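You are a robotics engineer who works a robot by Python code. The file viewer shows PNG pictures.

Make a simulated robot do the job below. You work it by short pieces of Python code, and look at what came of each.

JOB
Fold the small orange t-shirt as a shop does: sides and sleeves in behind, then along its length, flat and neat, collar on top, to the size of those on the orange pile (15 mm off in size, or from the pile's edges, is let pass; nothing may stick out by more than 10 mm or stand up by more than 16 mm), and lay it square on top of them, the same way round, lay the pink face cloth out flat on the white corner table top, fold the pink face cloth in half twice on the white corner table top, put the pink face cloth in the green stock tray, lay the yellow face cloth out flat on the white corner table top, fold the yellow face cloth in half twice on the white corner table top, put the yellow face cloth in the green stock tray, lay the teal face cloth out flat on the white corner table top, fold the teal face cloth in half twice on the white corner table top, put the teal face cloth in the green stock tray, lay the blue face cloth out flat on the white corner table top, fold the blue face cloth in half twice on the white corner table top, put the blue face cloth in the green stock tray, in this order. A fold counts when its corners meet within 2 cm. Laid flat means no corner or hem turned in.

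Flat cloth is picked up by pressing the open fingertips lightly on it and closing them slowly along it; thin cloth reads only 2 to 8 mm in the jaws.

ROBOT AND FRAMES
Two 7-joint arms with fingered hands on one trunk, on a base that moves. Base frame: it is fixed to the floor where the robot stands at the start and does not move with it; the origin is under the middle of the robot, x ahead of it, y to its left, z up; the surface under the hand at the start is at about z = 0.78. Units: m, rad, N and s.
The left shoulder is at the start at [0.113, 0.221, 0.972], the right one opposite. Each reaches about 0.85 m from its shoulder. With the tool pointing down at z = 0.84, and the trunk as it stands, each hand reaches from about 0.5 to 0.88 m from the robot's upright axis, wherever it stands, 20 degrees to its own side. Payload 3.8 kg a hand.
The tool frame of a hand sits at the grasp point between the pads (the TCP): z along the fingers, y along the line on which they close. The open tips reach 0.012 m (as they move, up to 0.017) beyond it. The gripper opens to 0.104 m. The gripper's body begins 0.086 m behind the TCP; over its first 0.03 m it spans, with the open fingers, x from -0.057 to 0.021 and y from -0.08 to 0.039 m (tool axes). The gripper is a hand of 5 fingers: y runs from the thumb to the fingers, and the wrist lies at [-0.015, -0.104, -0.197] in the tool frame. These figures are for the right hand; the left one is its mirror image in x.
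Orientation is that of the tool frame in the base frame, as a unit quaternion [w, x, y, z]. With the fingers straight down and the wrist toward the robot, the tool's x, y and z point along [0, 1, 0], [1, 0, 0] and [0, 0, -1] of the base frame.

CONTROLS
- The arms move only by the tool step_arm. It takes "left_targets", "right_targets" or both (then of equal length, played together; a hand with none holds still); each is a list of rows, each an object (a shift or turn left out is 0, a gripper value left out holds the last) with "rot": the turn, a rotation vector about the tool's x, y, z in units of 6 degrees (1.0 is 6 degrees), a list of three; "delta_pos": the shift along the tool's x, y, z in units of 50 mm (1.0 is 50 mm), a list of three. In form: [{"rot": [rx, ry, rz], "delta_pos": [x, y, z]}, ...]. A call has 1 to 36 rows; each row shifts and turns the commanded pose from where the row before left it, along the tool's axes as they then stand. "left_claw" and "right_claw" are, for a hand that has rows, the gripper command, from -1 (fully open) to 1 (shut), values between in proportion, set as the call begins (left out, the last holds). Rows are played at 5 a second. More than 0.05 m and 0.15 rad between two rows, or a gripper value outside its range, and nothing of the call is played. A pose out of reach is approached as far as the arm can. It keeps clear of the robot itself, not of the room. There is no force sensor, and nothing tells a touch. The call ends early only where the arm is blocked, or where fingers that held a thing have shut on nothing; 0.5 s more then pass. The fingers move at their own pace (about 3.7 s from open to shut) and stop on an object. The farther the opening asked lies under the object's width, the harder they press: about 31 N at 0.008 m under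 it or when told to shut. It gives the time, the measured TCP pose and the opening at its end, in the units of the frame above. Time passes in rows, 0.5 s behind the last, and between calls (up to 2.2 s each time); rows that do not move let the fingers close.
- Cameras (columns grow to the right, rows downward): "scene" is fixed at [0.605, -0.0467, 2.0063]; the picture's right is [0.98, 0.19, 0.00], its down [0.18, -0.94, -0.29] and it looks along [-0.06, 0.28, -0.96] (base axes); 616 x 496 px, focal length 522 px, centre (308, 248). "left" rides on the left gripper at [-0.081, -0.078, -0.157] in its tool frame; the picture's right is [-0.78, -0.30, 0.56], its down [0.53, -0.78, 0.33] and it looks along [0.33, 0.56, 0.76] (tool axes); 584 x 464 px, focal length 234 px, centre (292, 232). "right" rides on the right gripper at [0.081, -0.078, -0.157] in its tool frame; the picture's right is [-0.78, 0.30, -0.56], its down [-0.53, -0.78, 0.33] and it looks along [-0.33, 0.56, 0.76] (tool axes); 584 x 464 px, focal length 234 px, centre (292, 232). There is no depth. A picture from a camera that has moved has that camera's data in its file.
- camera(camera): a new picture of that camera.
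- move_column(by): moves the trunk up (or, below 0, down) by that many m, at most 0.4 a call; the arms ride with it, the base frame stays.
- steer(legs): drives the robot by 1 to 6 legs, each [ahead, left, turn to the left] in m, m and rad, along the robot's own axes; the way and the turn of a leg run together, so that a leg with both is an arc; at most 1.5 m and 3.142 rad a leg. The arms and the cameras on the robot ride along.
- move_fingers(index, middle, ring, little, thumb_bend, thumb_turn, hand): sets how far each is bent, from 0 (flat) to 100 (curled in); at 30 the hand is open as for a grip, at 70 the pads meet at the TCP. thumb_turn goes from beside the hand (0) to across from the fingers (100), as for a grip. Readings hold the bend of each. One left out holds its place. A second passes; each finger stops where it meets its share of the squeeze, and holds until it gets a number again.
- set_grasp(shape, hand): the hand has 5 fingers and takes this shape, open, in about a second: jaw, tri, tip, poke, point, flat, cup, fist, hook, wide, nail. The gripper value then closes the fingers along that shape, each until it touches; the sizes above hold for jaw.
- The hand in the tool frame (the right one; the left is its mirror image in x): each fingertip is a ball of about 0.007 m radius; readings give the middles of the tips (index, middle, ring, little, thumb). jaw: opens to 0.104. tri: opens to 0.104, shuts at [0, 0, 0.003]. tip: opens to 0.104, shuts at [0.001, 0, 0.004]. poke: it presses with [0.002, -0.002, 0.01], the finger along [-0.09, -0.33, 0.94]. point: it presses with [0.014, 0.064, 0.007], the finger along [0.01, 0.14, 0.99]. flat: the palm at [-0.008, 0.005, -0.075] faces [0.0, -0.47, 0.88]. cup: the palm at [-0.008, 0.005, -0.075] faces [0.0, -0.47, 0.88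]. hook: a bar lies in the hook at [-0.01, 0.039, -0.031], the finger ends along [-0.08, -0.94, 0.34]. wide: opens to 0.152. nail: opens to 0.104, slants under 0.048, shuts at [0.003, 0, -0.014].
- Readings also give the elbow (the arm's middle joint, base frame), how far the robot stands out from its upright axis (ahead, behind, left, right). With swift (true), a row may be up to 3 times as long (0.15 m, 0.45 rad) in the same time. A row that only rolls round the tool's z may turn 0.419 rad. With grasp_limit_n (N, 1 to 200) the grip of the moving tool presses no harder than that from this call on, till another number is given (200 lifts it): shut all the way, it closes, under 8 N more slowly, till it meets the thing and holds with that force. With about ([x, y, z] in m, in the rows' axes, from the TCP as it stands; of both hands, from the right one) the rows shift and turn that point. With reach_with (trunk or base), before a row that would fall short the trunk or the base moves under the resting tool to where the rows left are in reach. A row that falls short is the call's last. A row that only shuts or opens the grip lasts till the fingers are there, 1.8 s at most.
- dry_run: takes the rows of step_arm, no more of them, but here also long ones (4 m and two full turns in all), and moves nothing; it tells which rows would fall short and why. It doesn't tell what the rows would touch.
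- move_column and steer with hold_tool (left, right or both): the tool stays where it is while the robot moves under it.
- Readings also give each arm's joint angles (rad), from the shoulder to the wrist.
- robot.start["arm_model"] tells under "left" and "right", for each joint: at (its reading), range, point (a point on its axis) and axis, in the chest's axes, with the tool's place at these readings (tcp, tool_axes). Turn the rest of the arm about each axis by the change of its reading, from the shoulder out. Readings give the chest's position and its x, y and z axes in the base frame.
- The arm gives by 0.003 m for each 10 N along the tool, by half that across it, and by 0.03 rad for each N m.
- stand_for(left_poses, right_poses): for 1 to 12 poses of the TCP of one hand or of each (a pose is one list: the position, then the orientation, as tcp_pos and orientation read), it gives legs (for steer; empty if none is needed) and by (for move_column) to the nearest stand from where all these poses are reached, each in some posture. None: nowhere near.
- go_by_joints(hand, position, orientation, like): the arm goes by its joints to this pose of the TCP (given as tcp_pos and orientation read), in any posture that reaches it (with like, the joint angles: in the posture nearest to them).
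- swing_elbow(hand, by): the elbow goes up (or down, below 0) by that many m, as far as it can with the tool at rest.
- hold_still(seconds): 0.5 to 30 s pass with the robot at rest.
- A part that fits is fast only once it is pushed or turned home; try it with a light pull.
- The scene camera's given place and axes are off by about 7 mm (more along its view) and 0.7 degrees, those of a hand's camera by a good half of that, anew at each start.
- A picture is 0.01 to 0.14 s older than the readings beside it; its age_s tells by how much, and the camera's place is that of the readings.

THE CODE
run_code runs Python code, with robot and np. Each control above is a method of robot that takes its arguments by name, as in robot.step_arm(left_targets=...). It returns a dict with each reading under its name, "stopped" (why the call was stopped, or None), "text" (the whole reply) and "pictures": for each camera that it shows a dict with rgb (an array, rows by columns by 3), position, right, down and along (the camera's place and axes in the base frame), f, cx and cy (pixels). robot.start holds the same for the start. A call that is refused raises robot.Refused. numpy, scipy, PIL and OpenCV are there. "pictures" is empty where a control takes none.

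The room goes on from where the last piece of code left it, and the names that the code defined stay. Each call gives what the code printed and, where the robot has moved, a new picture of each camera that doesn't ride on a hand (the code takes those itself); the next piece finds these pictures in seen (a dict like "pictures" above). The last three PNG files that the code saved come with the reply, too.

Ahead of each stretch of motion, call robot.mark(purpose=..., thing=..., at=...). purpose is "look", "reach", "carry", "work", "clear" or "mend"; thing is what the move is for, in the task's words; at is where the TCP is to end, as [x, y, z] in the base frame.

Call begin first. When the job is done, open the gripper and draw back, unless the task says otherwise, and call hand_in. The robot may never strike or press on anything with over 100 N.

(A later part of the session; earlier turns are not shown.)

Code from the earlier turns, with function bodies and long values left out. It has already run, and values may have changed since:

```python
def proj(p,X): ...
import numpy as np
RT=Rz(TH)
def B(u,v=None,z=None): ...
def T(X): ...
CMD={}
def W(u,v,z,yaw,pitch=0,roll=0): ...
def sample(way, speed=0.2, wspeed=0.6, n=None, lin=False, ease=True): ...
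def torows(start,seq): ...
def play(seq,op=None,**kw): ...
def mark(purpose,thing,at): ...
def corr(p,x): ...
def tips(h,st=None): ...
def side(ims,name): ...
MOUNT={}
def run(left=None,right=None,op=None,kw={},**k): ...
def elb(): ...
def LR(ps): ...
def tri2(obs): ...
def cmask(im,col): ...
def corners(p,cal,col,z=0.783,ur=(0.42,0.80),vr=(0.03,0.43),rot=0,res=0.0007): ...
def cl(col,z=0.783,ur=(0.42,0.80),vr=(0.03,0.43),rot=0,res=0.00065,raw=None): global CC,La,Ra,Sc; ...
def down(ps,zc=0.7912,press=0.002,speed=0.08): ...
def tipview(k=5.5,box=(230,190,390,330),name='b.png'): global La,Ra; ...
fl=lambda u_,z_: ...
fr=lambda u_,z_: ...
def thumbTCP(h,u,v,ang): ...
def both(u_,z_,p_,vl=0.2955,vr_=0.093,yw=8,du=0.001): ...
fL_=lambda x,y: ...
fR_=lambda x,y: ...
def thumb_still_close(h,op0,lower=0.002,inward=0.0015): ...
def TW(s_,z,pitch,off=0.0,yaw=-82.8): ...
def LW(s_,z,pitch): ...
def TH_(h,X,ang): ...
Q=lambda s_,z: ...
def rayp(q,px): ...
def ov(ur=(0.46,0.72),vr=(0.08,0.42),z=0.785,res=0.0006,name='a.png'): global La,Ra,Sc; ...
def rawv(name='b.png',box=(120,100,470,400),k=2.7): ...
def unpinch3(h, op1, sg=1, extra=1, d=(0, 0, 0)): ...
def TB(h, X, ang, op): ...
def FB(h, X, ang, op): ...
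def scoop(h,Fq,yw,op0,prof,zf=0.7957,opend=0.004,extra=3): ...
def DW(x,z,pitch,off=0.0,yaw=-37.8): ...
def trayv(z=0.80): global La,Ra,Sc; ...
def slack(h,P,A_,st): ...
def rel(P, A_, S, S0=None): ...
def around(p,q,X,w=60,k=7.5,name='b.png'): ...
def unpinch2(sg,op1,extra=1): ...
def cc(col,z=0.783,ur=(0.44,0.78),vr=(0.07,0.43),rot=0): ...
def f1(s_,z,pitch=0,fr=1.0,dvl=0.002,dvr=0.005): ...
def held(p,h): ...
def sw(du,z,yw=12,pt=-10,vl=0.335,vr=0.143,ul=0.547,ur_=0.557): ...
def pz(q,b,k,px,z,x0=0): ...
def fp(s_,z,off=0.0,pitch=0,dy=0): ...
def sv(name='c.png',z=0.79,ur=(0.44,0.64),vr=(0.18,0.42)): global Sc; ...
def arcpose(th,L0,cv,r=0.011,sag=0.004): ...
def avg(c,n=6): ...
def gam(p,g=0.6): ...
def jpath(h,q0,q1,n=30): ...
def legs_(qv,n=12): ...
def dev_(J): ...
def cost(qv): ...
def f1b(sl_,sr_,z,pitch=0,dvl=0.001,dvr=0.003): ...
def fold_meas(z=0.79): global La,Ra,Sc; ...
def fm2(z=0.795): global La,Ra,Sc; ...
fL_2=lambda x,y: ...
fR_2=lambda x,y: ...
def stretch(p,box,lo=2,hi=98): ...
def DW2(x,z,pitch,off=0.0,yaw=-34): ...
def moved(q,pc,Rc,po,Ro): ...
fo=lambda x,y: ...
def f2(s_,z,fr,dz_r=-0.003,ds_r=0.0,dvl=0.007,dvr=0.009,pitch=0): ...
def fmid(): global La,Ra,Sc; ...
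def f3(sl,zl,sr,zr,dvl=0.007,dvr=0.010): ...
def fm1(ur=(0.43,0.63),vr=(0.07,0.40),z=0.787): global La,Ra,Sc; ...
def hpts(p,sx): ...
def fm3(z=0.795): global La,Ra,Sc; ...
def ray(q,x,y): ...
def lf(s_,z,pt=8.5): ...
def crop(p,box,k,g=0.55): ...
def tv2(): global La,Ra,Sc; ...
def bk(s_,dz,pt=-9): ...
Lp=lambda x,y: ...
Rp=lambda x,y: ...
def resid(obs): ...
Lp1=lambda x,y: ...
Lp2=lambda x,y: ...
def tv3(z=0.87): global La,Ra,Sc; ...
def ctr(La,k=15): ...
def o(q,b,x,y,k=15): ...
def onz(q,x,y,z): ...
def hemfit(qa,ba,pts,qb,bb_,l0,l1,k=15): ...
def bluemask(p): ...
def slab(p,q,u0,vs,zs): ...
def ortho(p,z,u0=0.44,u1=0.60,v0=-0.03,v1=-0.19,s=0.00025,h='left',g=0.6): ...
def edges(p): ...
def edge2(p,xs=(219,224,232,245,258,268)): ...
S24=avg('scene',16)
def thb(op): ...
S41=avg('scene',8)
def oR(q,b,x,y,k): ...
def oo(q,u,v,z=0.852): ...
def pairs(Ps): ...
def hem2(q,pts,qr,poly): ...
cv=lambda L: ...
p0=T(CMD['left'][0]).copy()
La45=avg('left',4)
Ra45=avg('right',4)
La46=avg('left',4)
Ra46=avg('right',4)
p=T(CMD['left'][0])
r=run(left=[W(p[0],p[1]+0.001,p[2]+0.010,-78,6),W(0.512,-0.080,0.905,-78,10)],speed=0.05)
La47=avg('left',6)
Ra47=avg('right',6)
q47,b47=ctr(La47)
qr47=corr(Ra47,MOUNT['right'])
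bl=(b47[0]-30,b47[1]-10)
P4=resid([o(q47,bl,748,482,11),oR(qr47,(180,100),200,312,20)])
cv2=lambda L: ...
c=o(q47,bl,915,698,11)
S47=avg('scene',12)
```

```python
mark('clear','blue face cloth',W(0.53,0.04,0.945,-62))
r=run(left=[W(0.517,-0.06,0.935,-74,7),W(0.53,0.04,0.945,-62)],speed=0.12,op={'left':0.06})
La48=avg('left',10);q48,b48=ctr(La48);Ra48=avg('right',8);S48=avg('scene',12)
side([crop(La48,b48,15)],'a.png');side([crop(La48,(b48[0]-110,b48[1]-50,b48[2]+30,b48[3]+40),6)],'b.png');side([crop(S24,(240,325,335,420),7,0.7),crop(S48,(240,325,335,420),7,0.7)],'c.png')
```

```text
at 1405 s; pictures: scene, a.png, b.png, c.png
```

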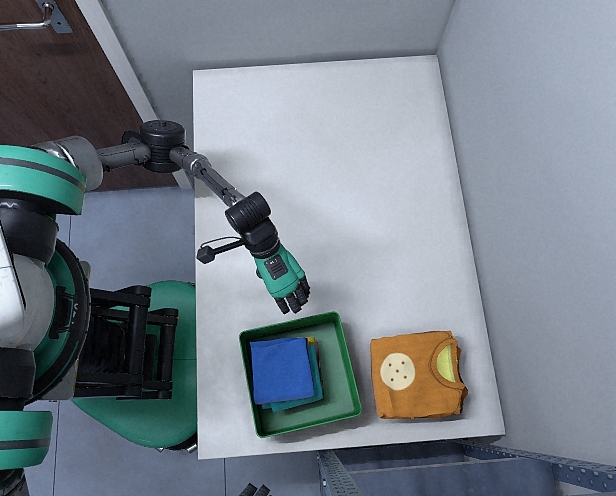

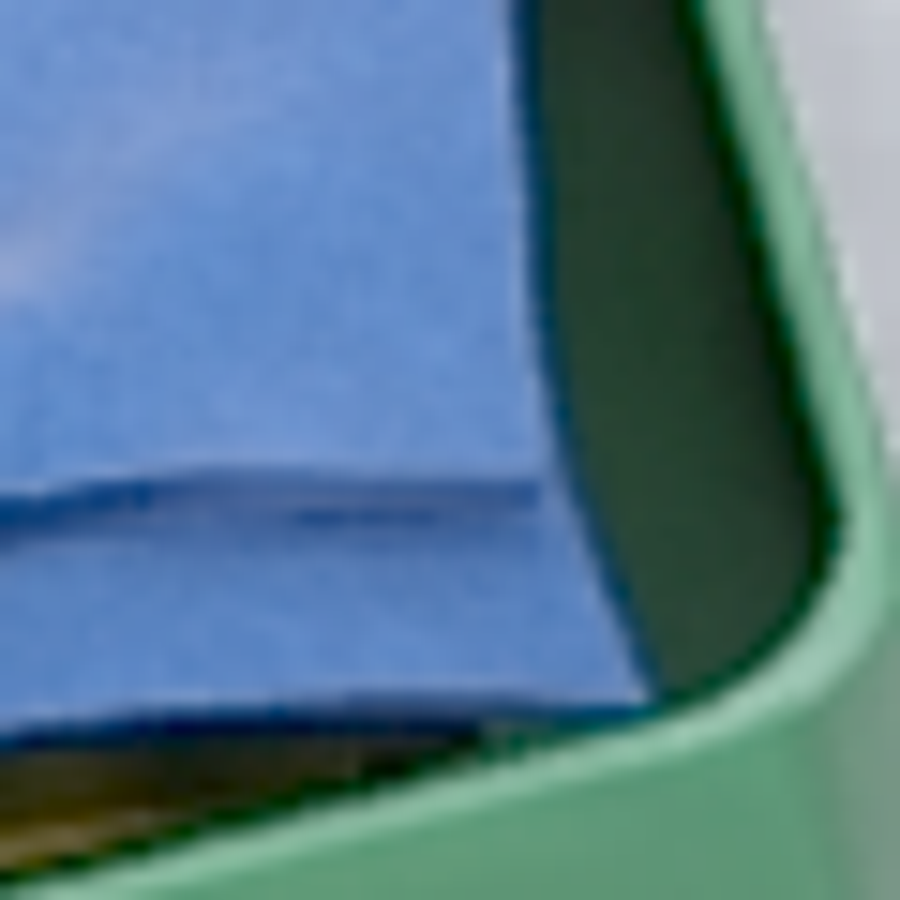

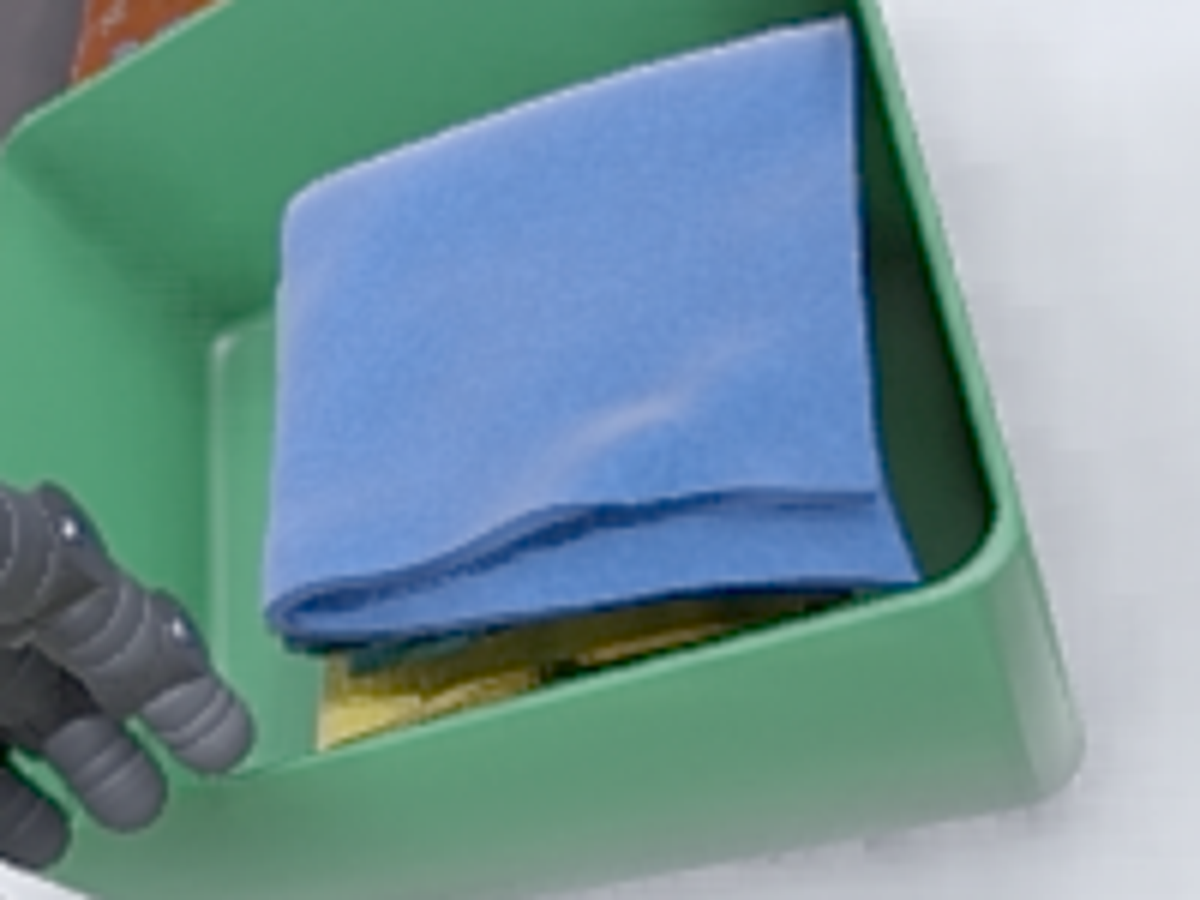

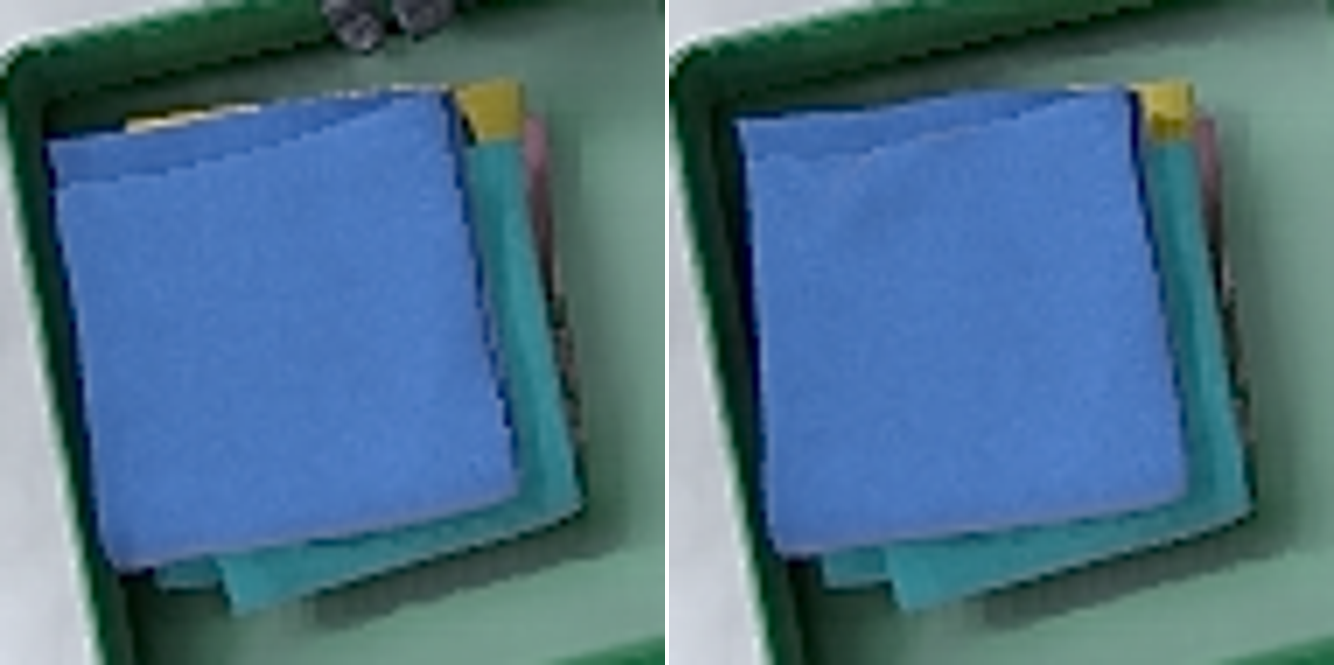

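```python
A4=resid([o(q47,bl,748,482,11),o(q48,b48,545,478)]);A3=resid([o(q47,bl,915,698,11),o(q48,b48,660,703)]);print(A4,A3)
pairs([np.array([0.462,-0.058,0.844]),np.array([0.468,-0.046,0.851]),A3[0],A4[0]])
S0=robot.start['pictures']['scene']
side([crop(S0,(180,280,520,470),3.4,0.8)],'a.png');side([crop(S48,(180,280,520,470),3.4,0.8)],'b.png')
side([crop(S48,(355,315,485,435),8,0.8)],'c.png')
```

```text
(array([ 0.45897905, -0.05465661,  0.87131197]), [0.00016537961457870613, 0.00016537961457856607]) (array([ 0.45457826, -0.04179993,  0.86053827]), [5.7082017488638596e-05, 5.708201748848295e-05])
L1-L2 0.0134 0.0151
L1-L3 0.0178 0.0243
L1-L4 0.0045 0.0277
L2-L3 0.0141 0.017
L2-L4 0.0125 0.0239
L3-L4 0.0136 0.0173
at 1405 s; pictures: a.png, b.png, c.png
```

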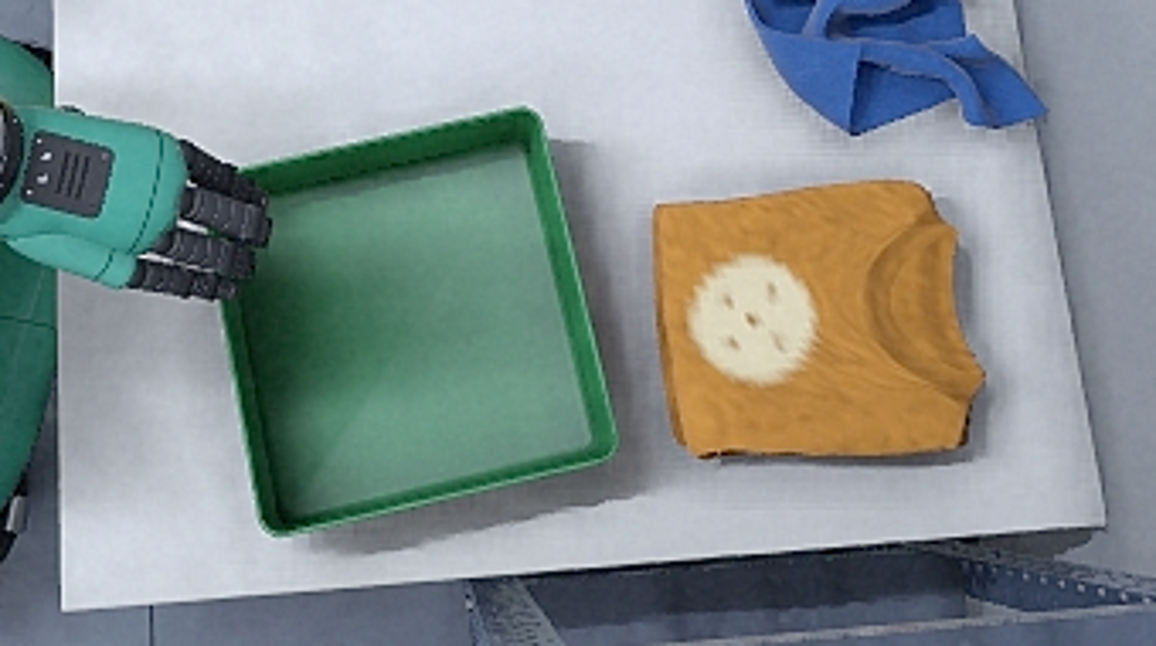

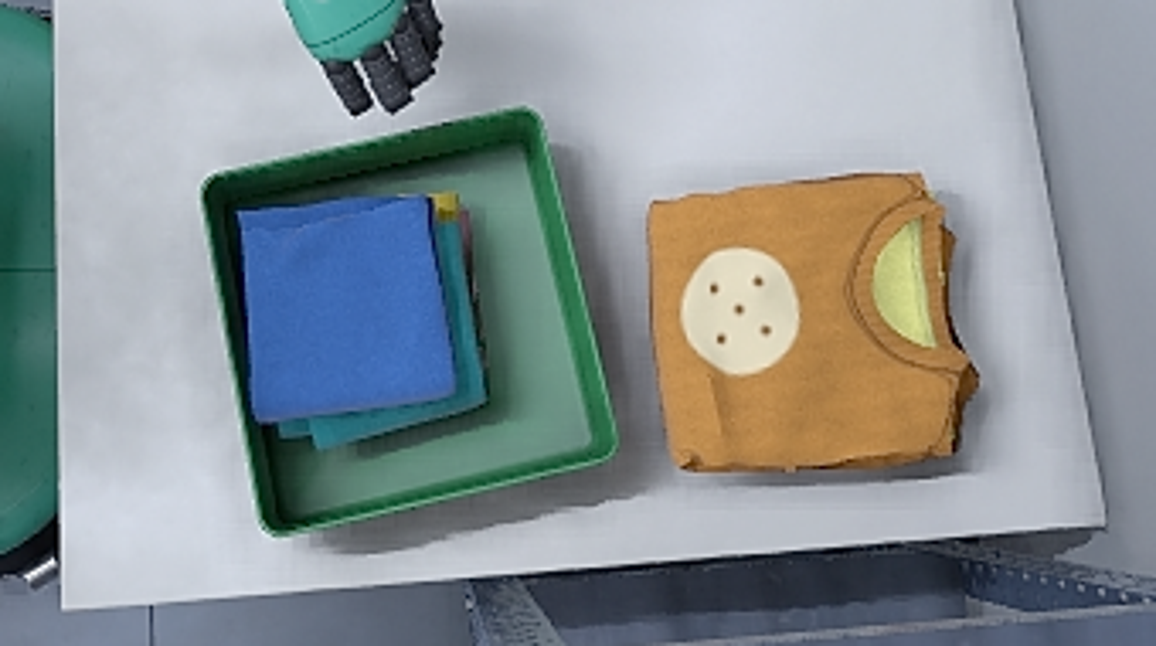

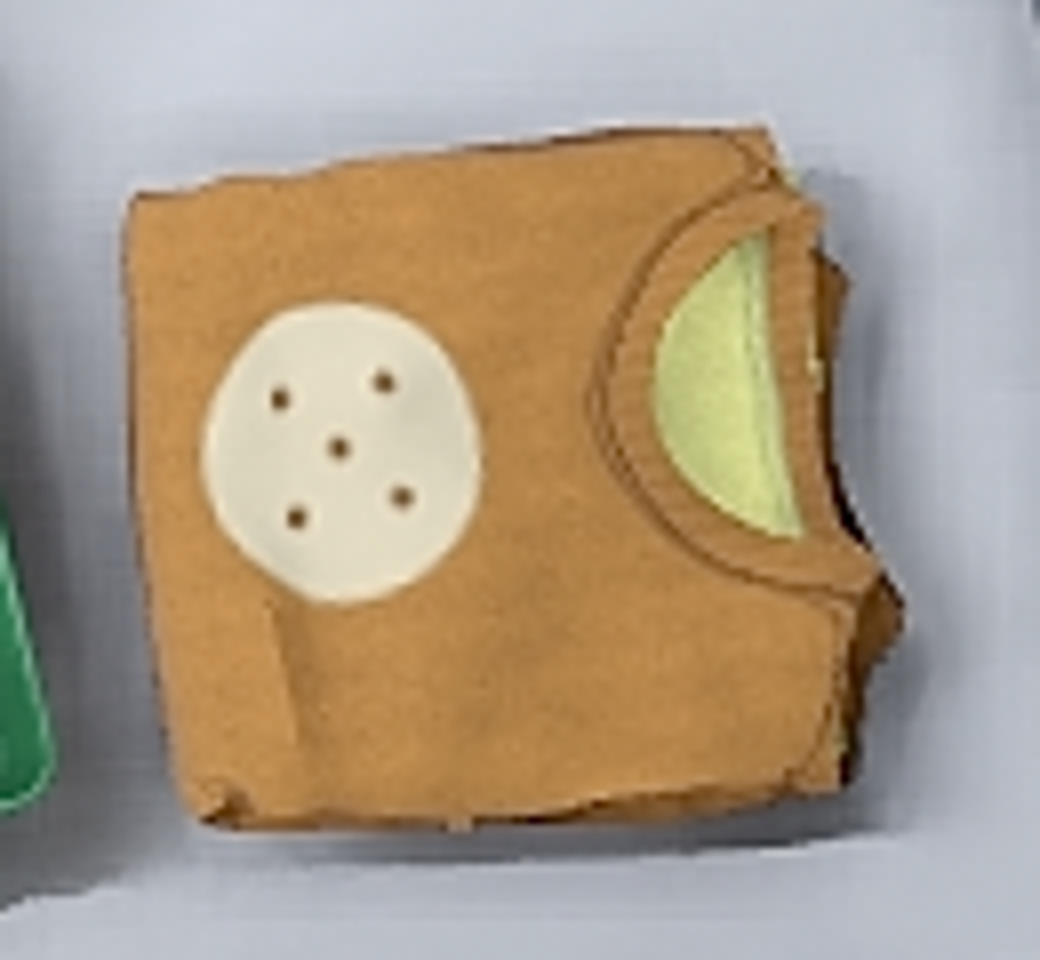

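```python
tg=W(0.47,0.14,1.0,-38)
mark('clear','blue face cloth',tg)
seq=sample({'left':[tg]},speed=0.09)['left'];print(len(seq))
print(robot.dry_run(left_targets=torows(CMD['left'],seq))['text'][:200])
t=robot.dry_run(left_targets=torows(CMD['left'],seq))['text']
if 'every row is in reach' in t:
    r=play({'left':seq,'right':[CMD['right']]*len(seq)},{'left':0.1,'right':0.09})
    print(r['stopped'],r['left_opening'],r['right_opening'],T(np.array(r['left_tcp_pos'])),T(np.array(r['right_tcp_pos'])),T(np.array(r['left_elbow'])))
S49=avg('scene',8);side([crop(S48,(230,300,480,445),3,0.8),crop(S49,(230,300,480,445),3,0.8)],'a.png')
```

```text
9
every row is in reach
left fingertips at the last pose, as now bent (base frame): [[0.447, 0.24, 0.996], [0.454, 0.256, 0.996], [0.461, 0.27, 1.0], [0.469, 0.284, 1.012], [0.38, 0.275, 0.997]]
None 0.098 0.0883 [0.47014899 0.13901403 1.0005    ] [ 0.4447903  -0.35206965  0.9995    ] [0.23773011 0.44972571 1.03      ]
at 1407 s; pictures: scene, a.png
```

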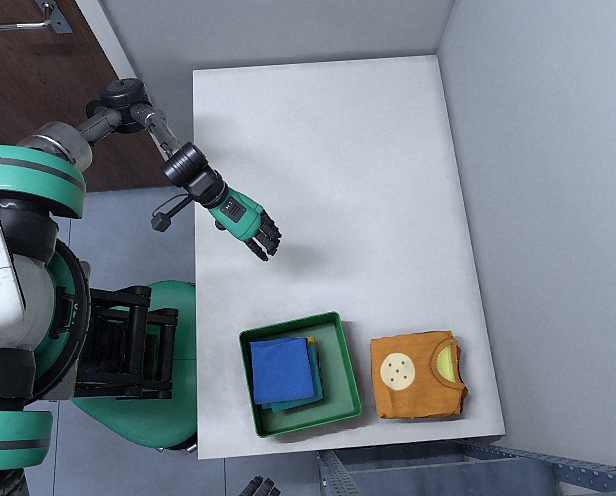

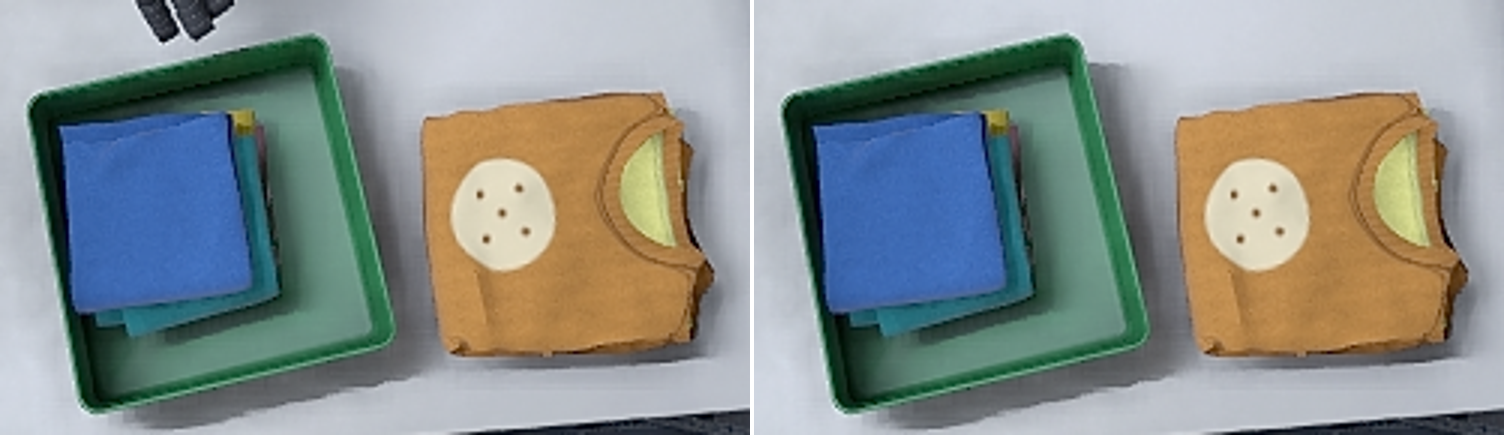

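Request:
hand_in()

```text
Handed in.
```

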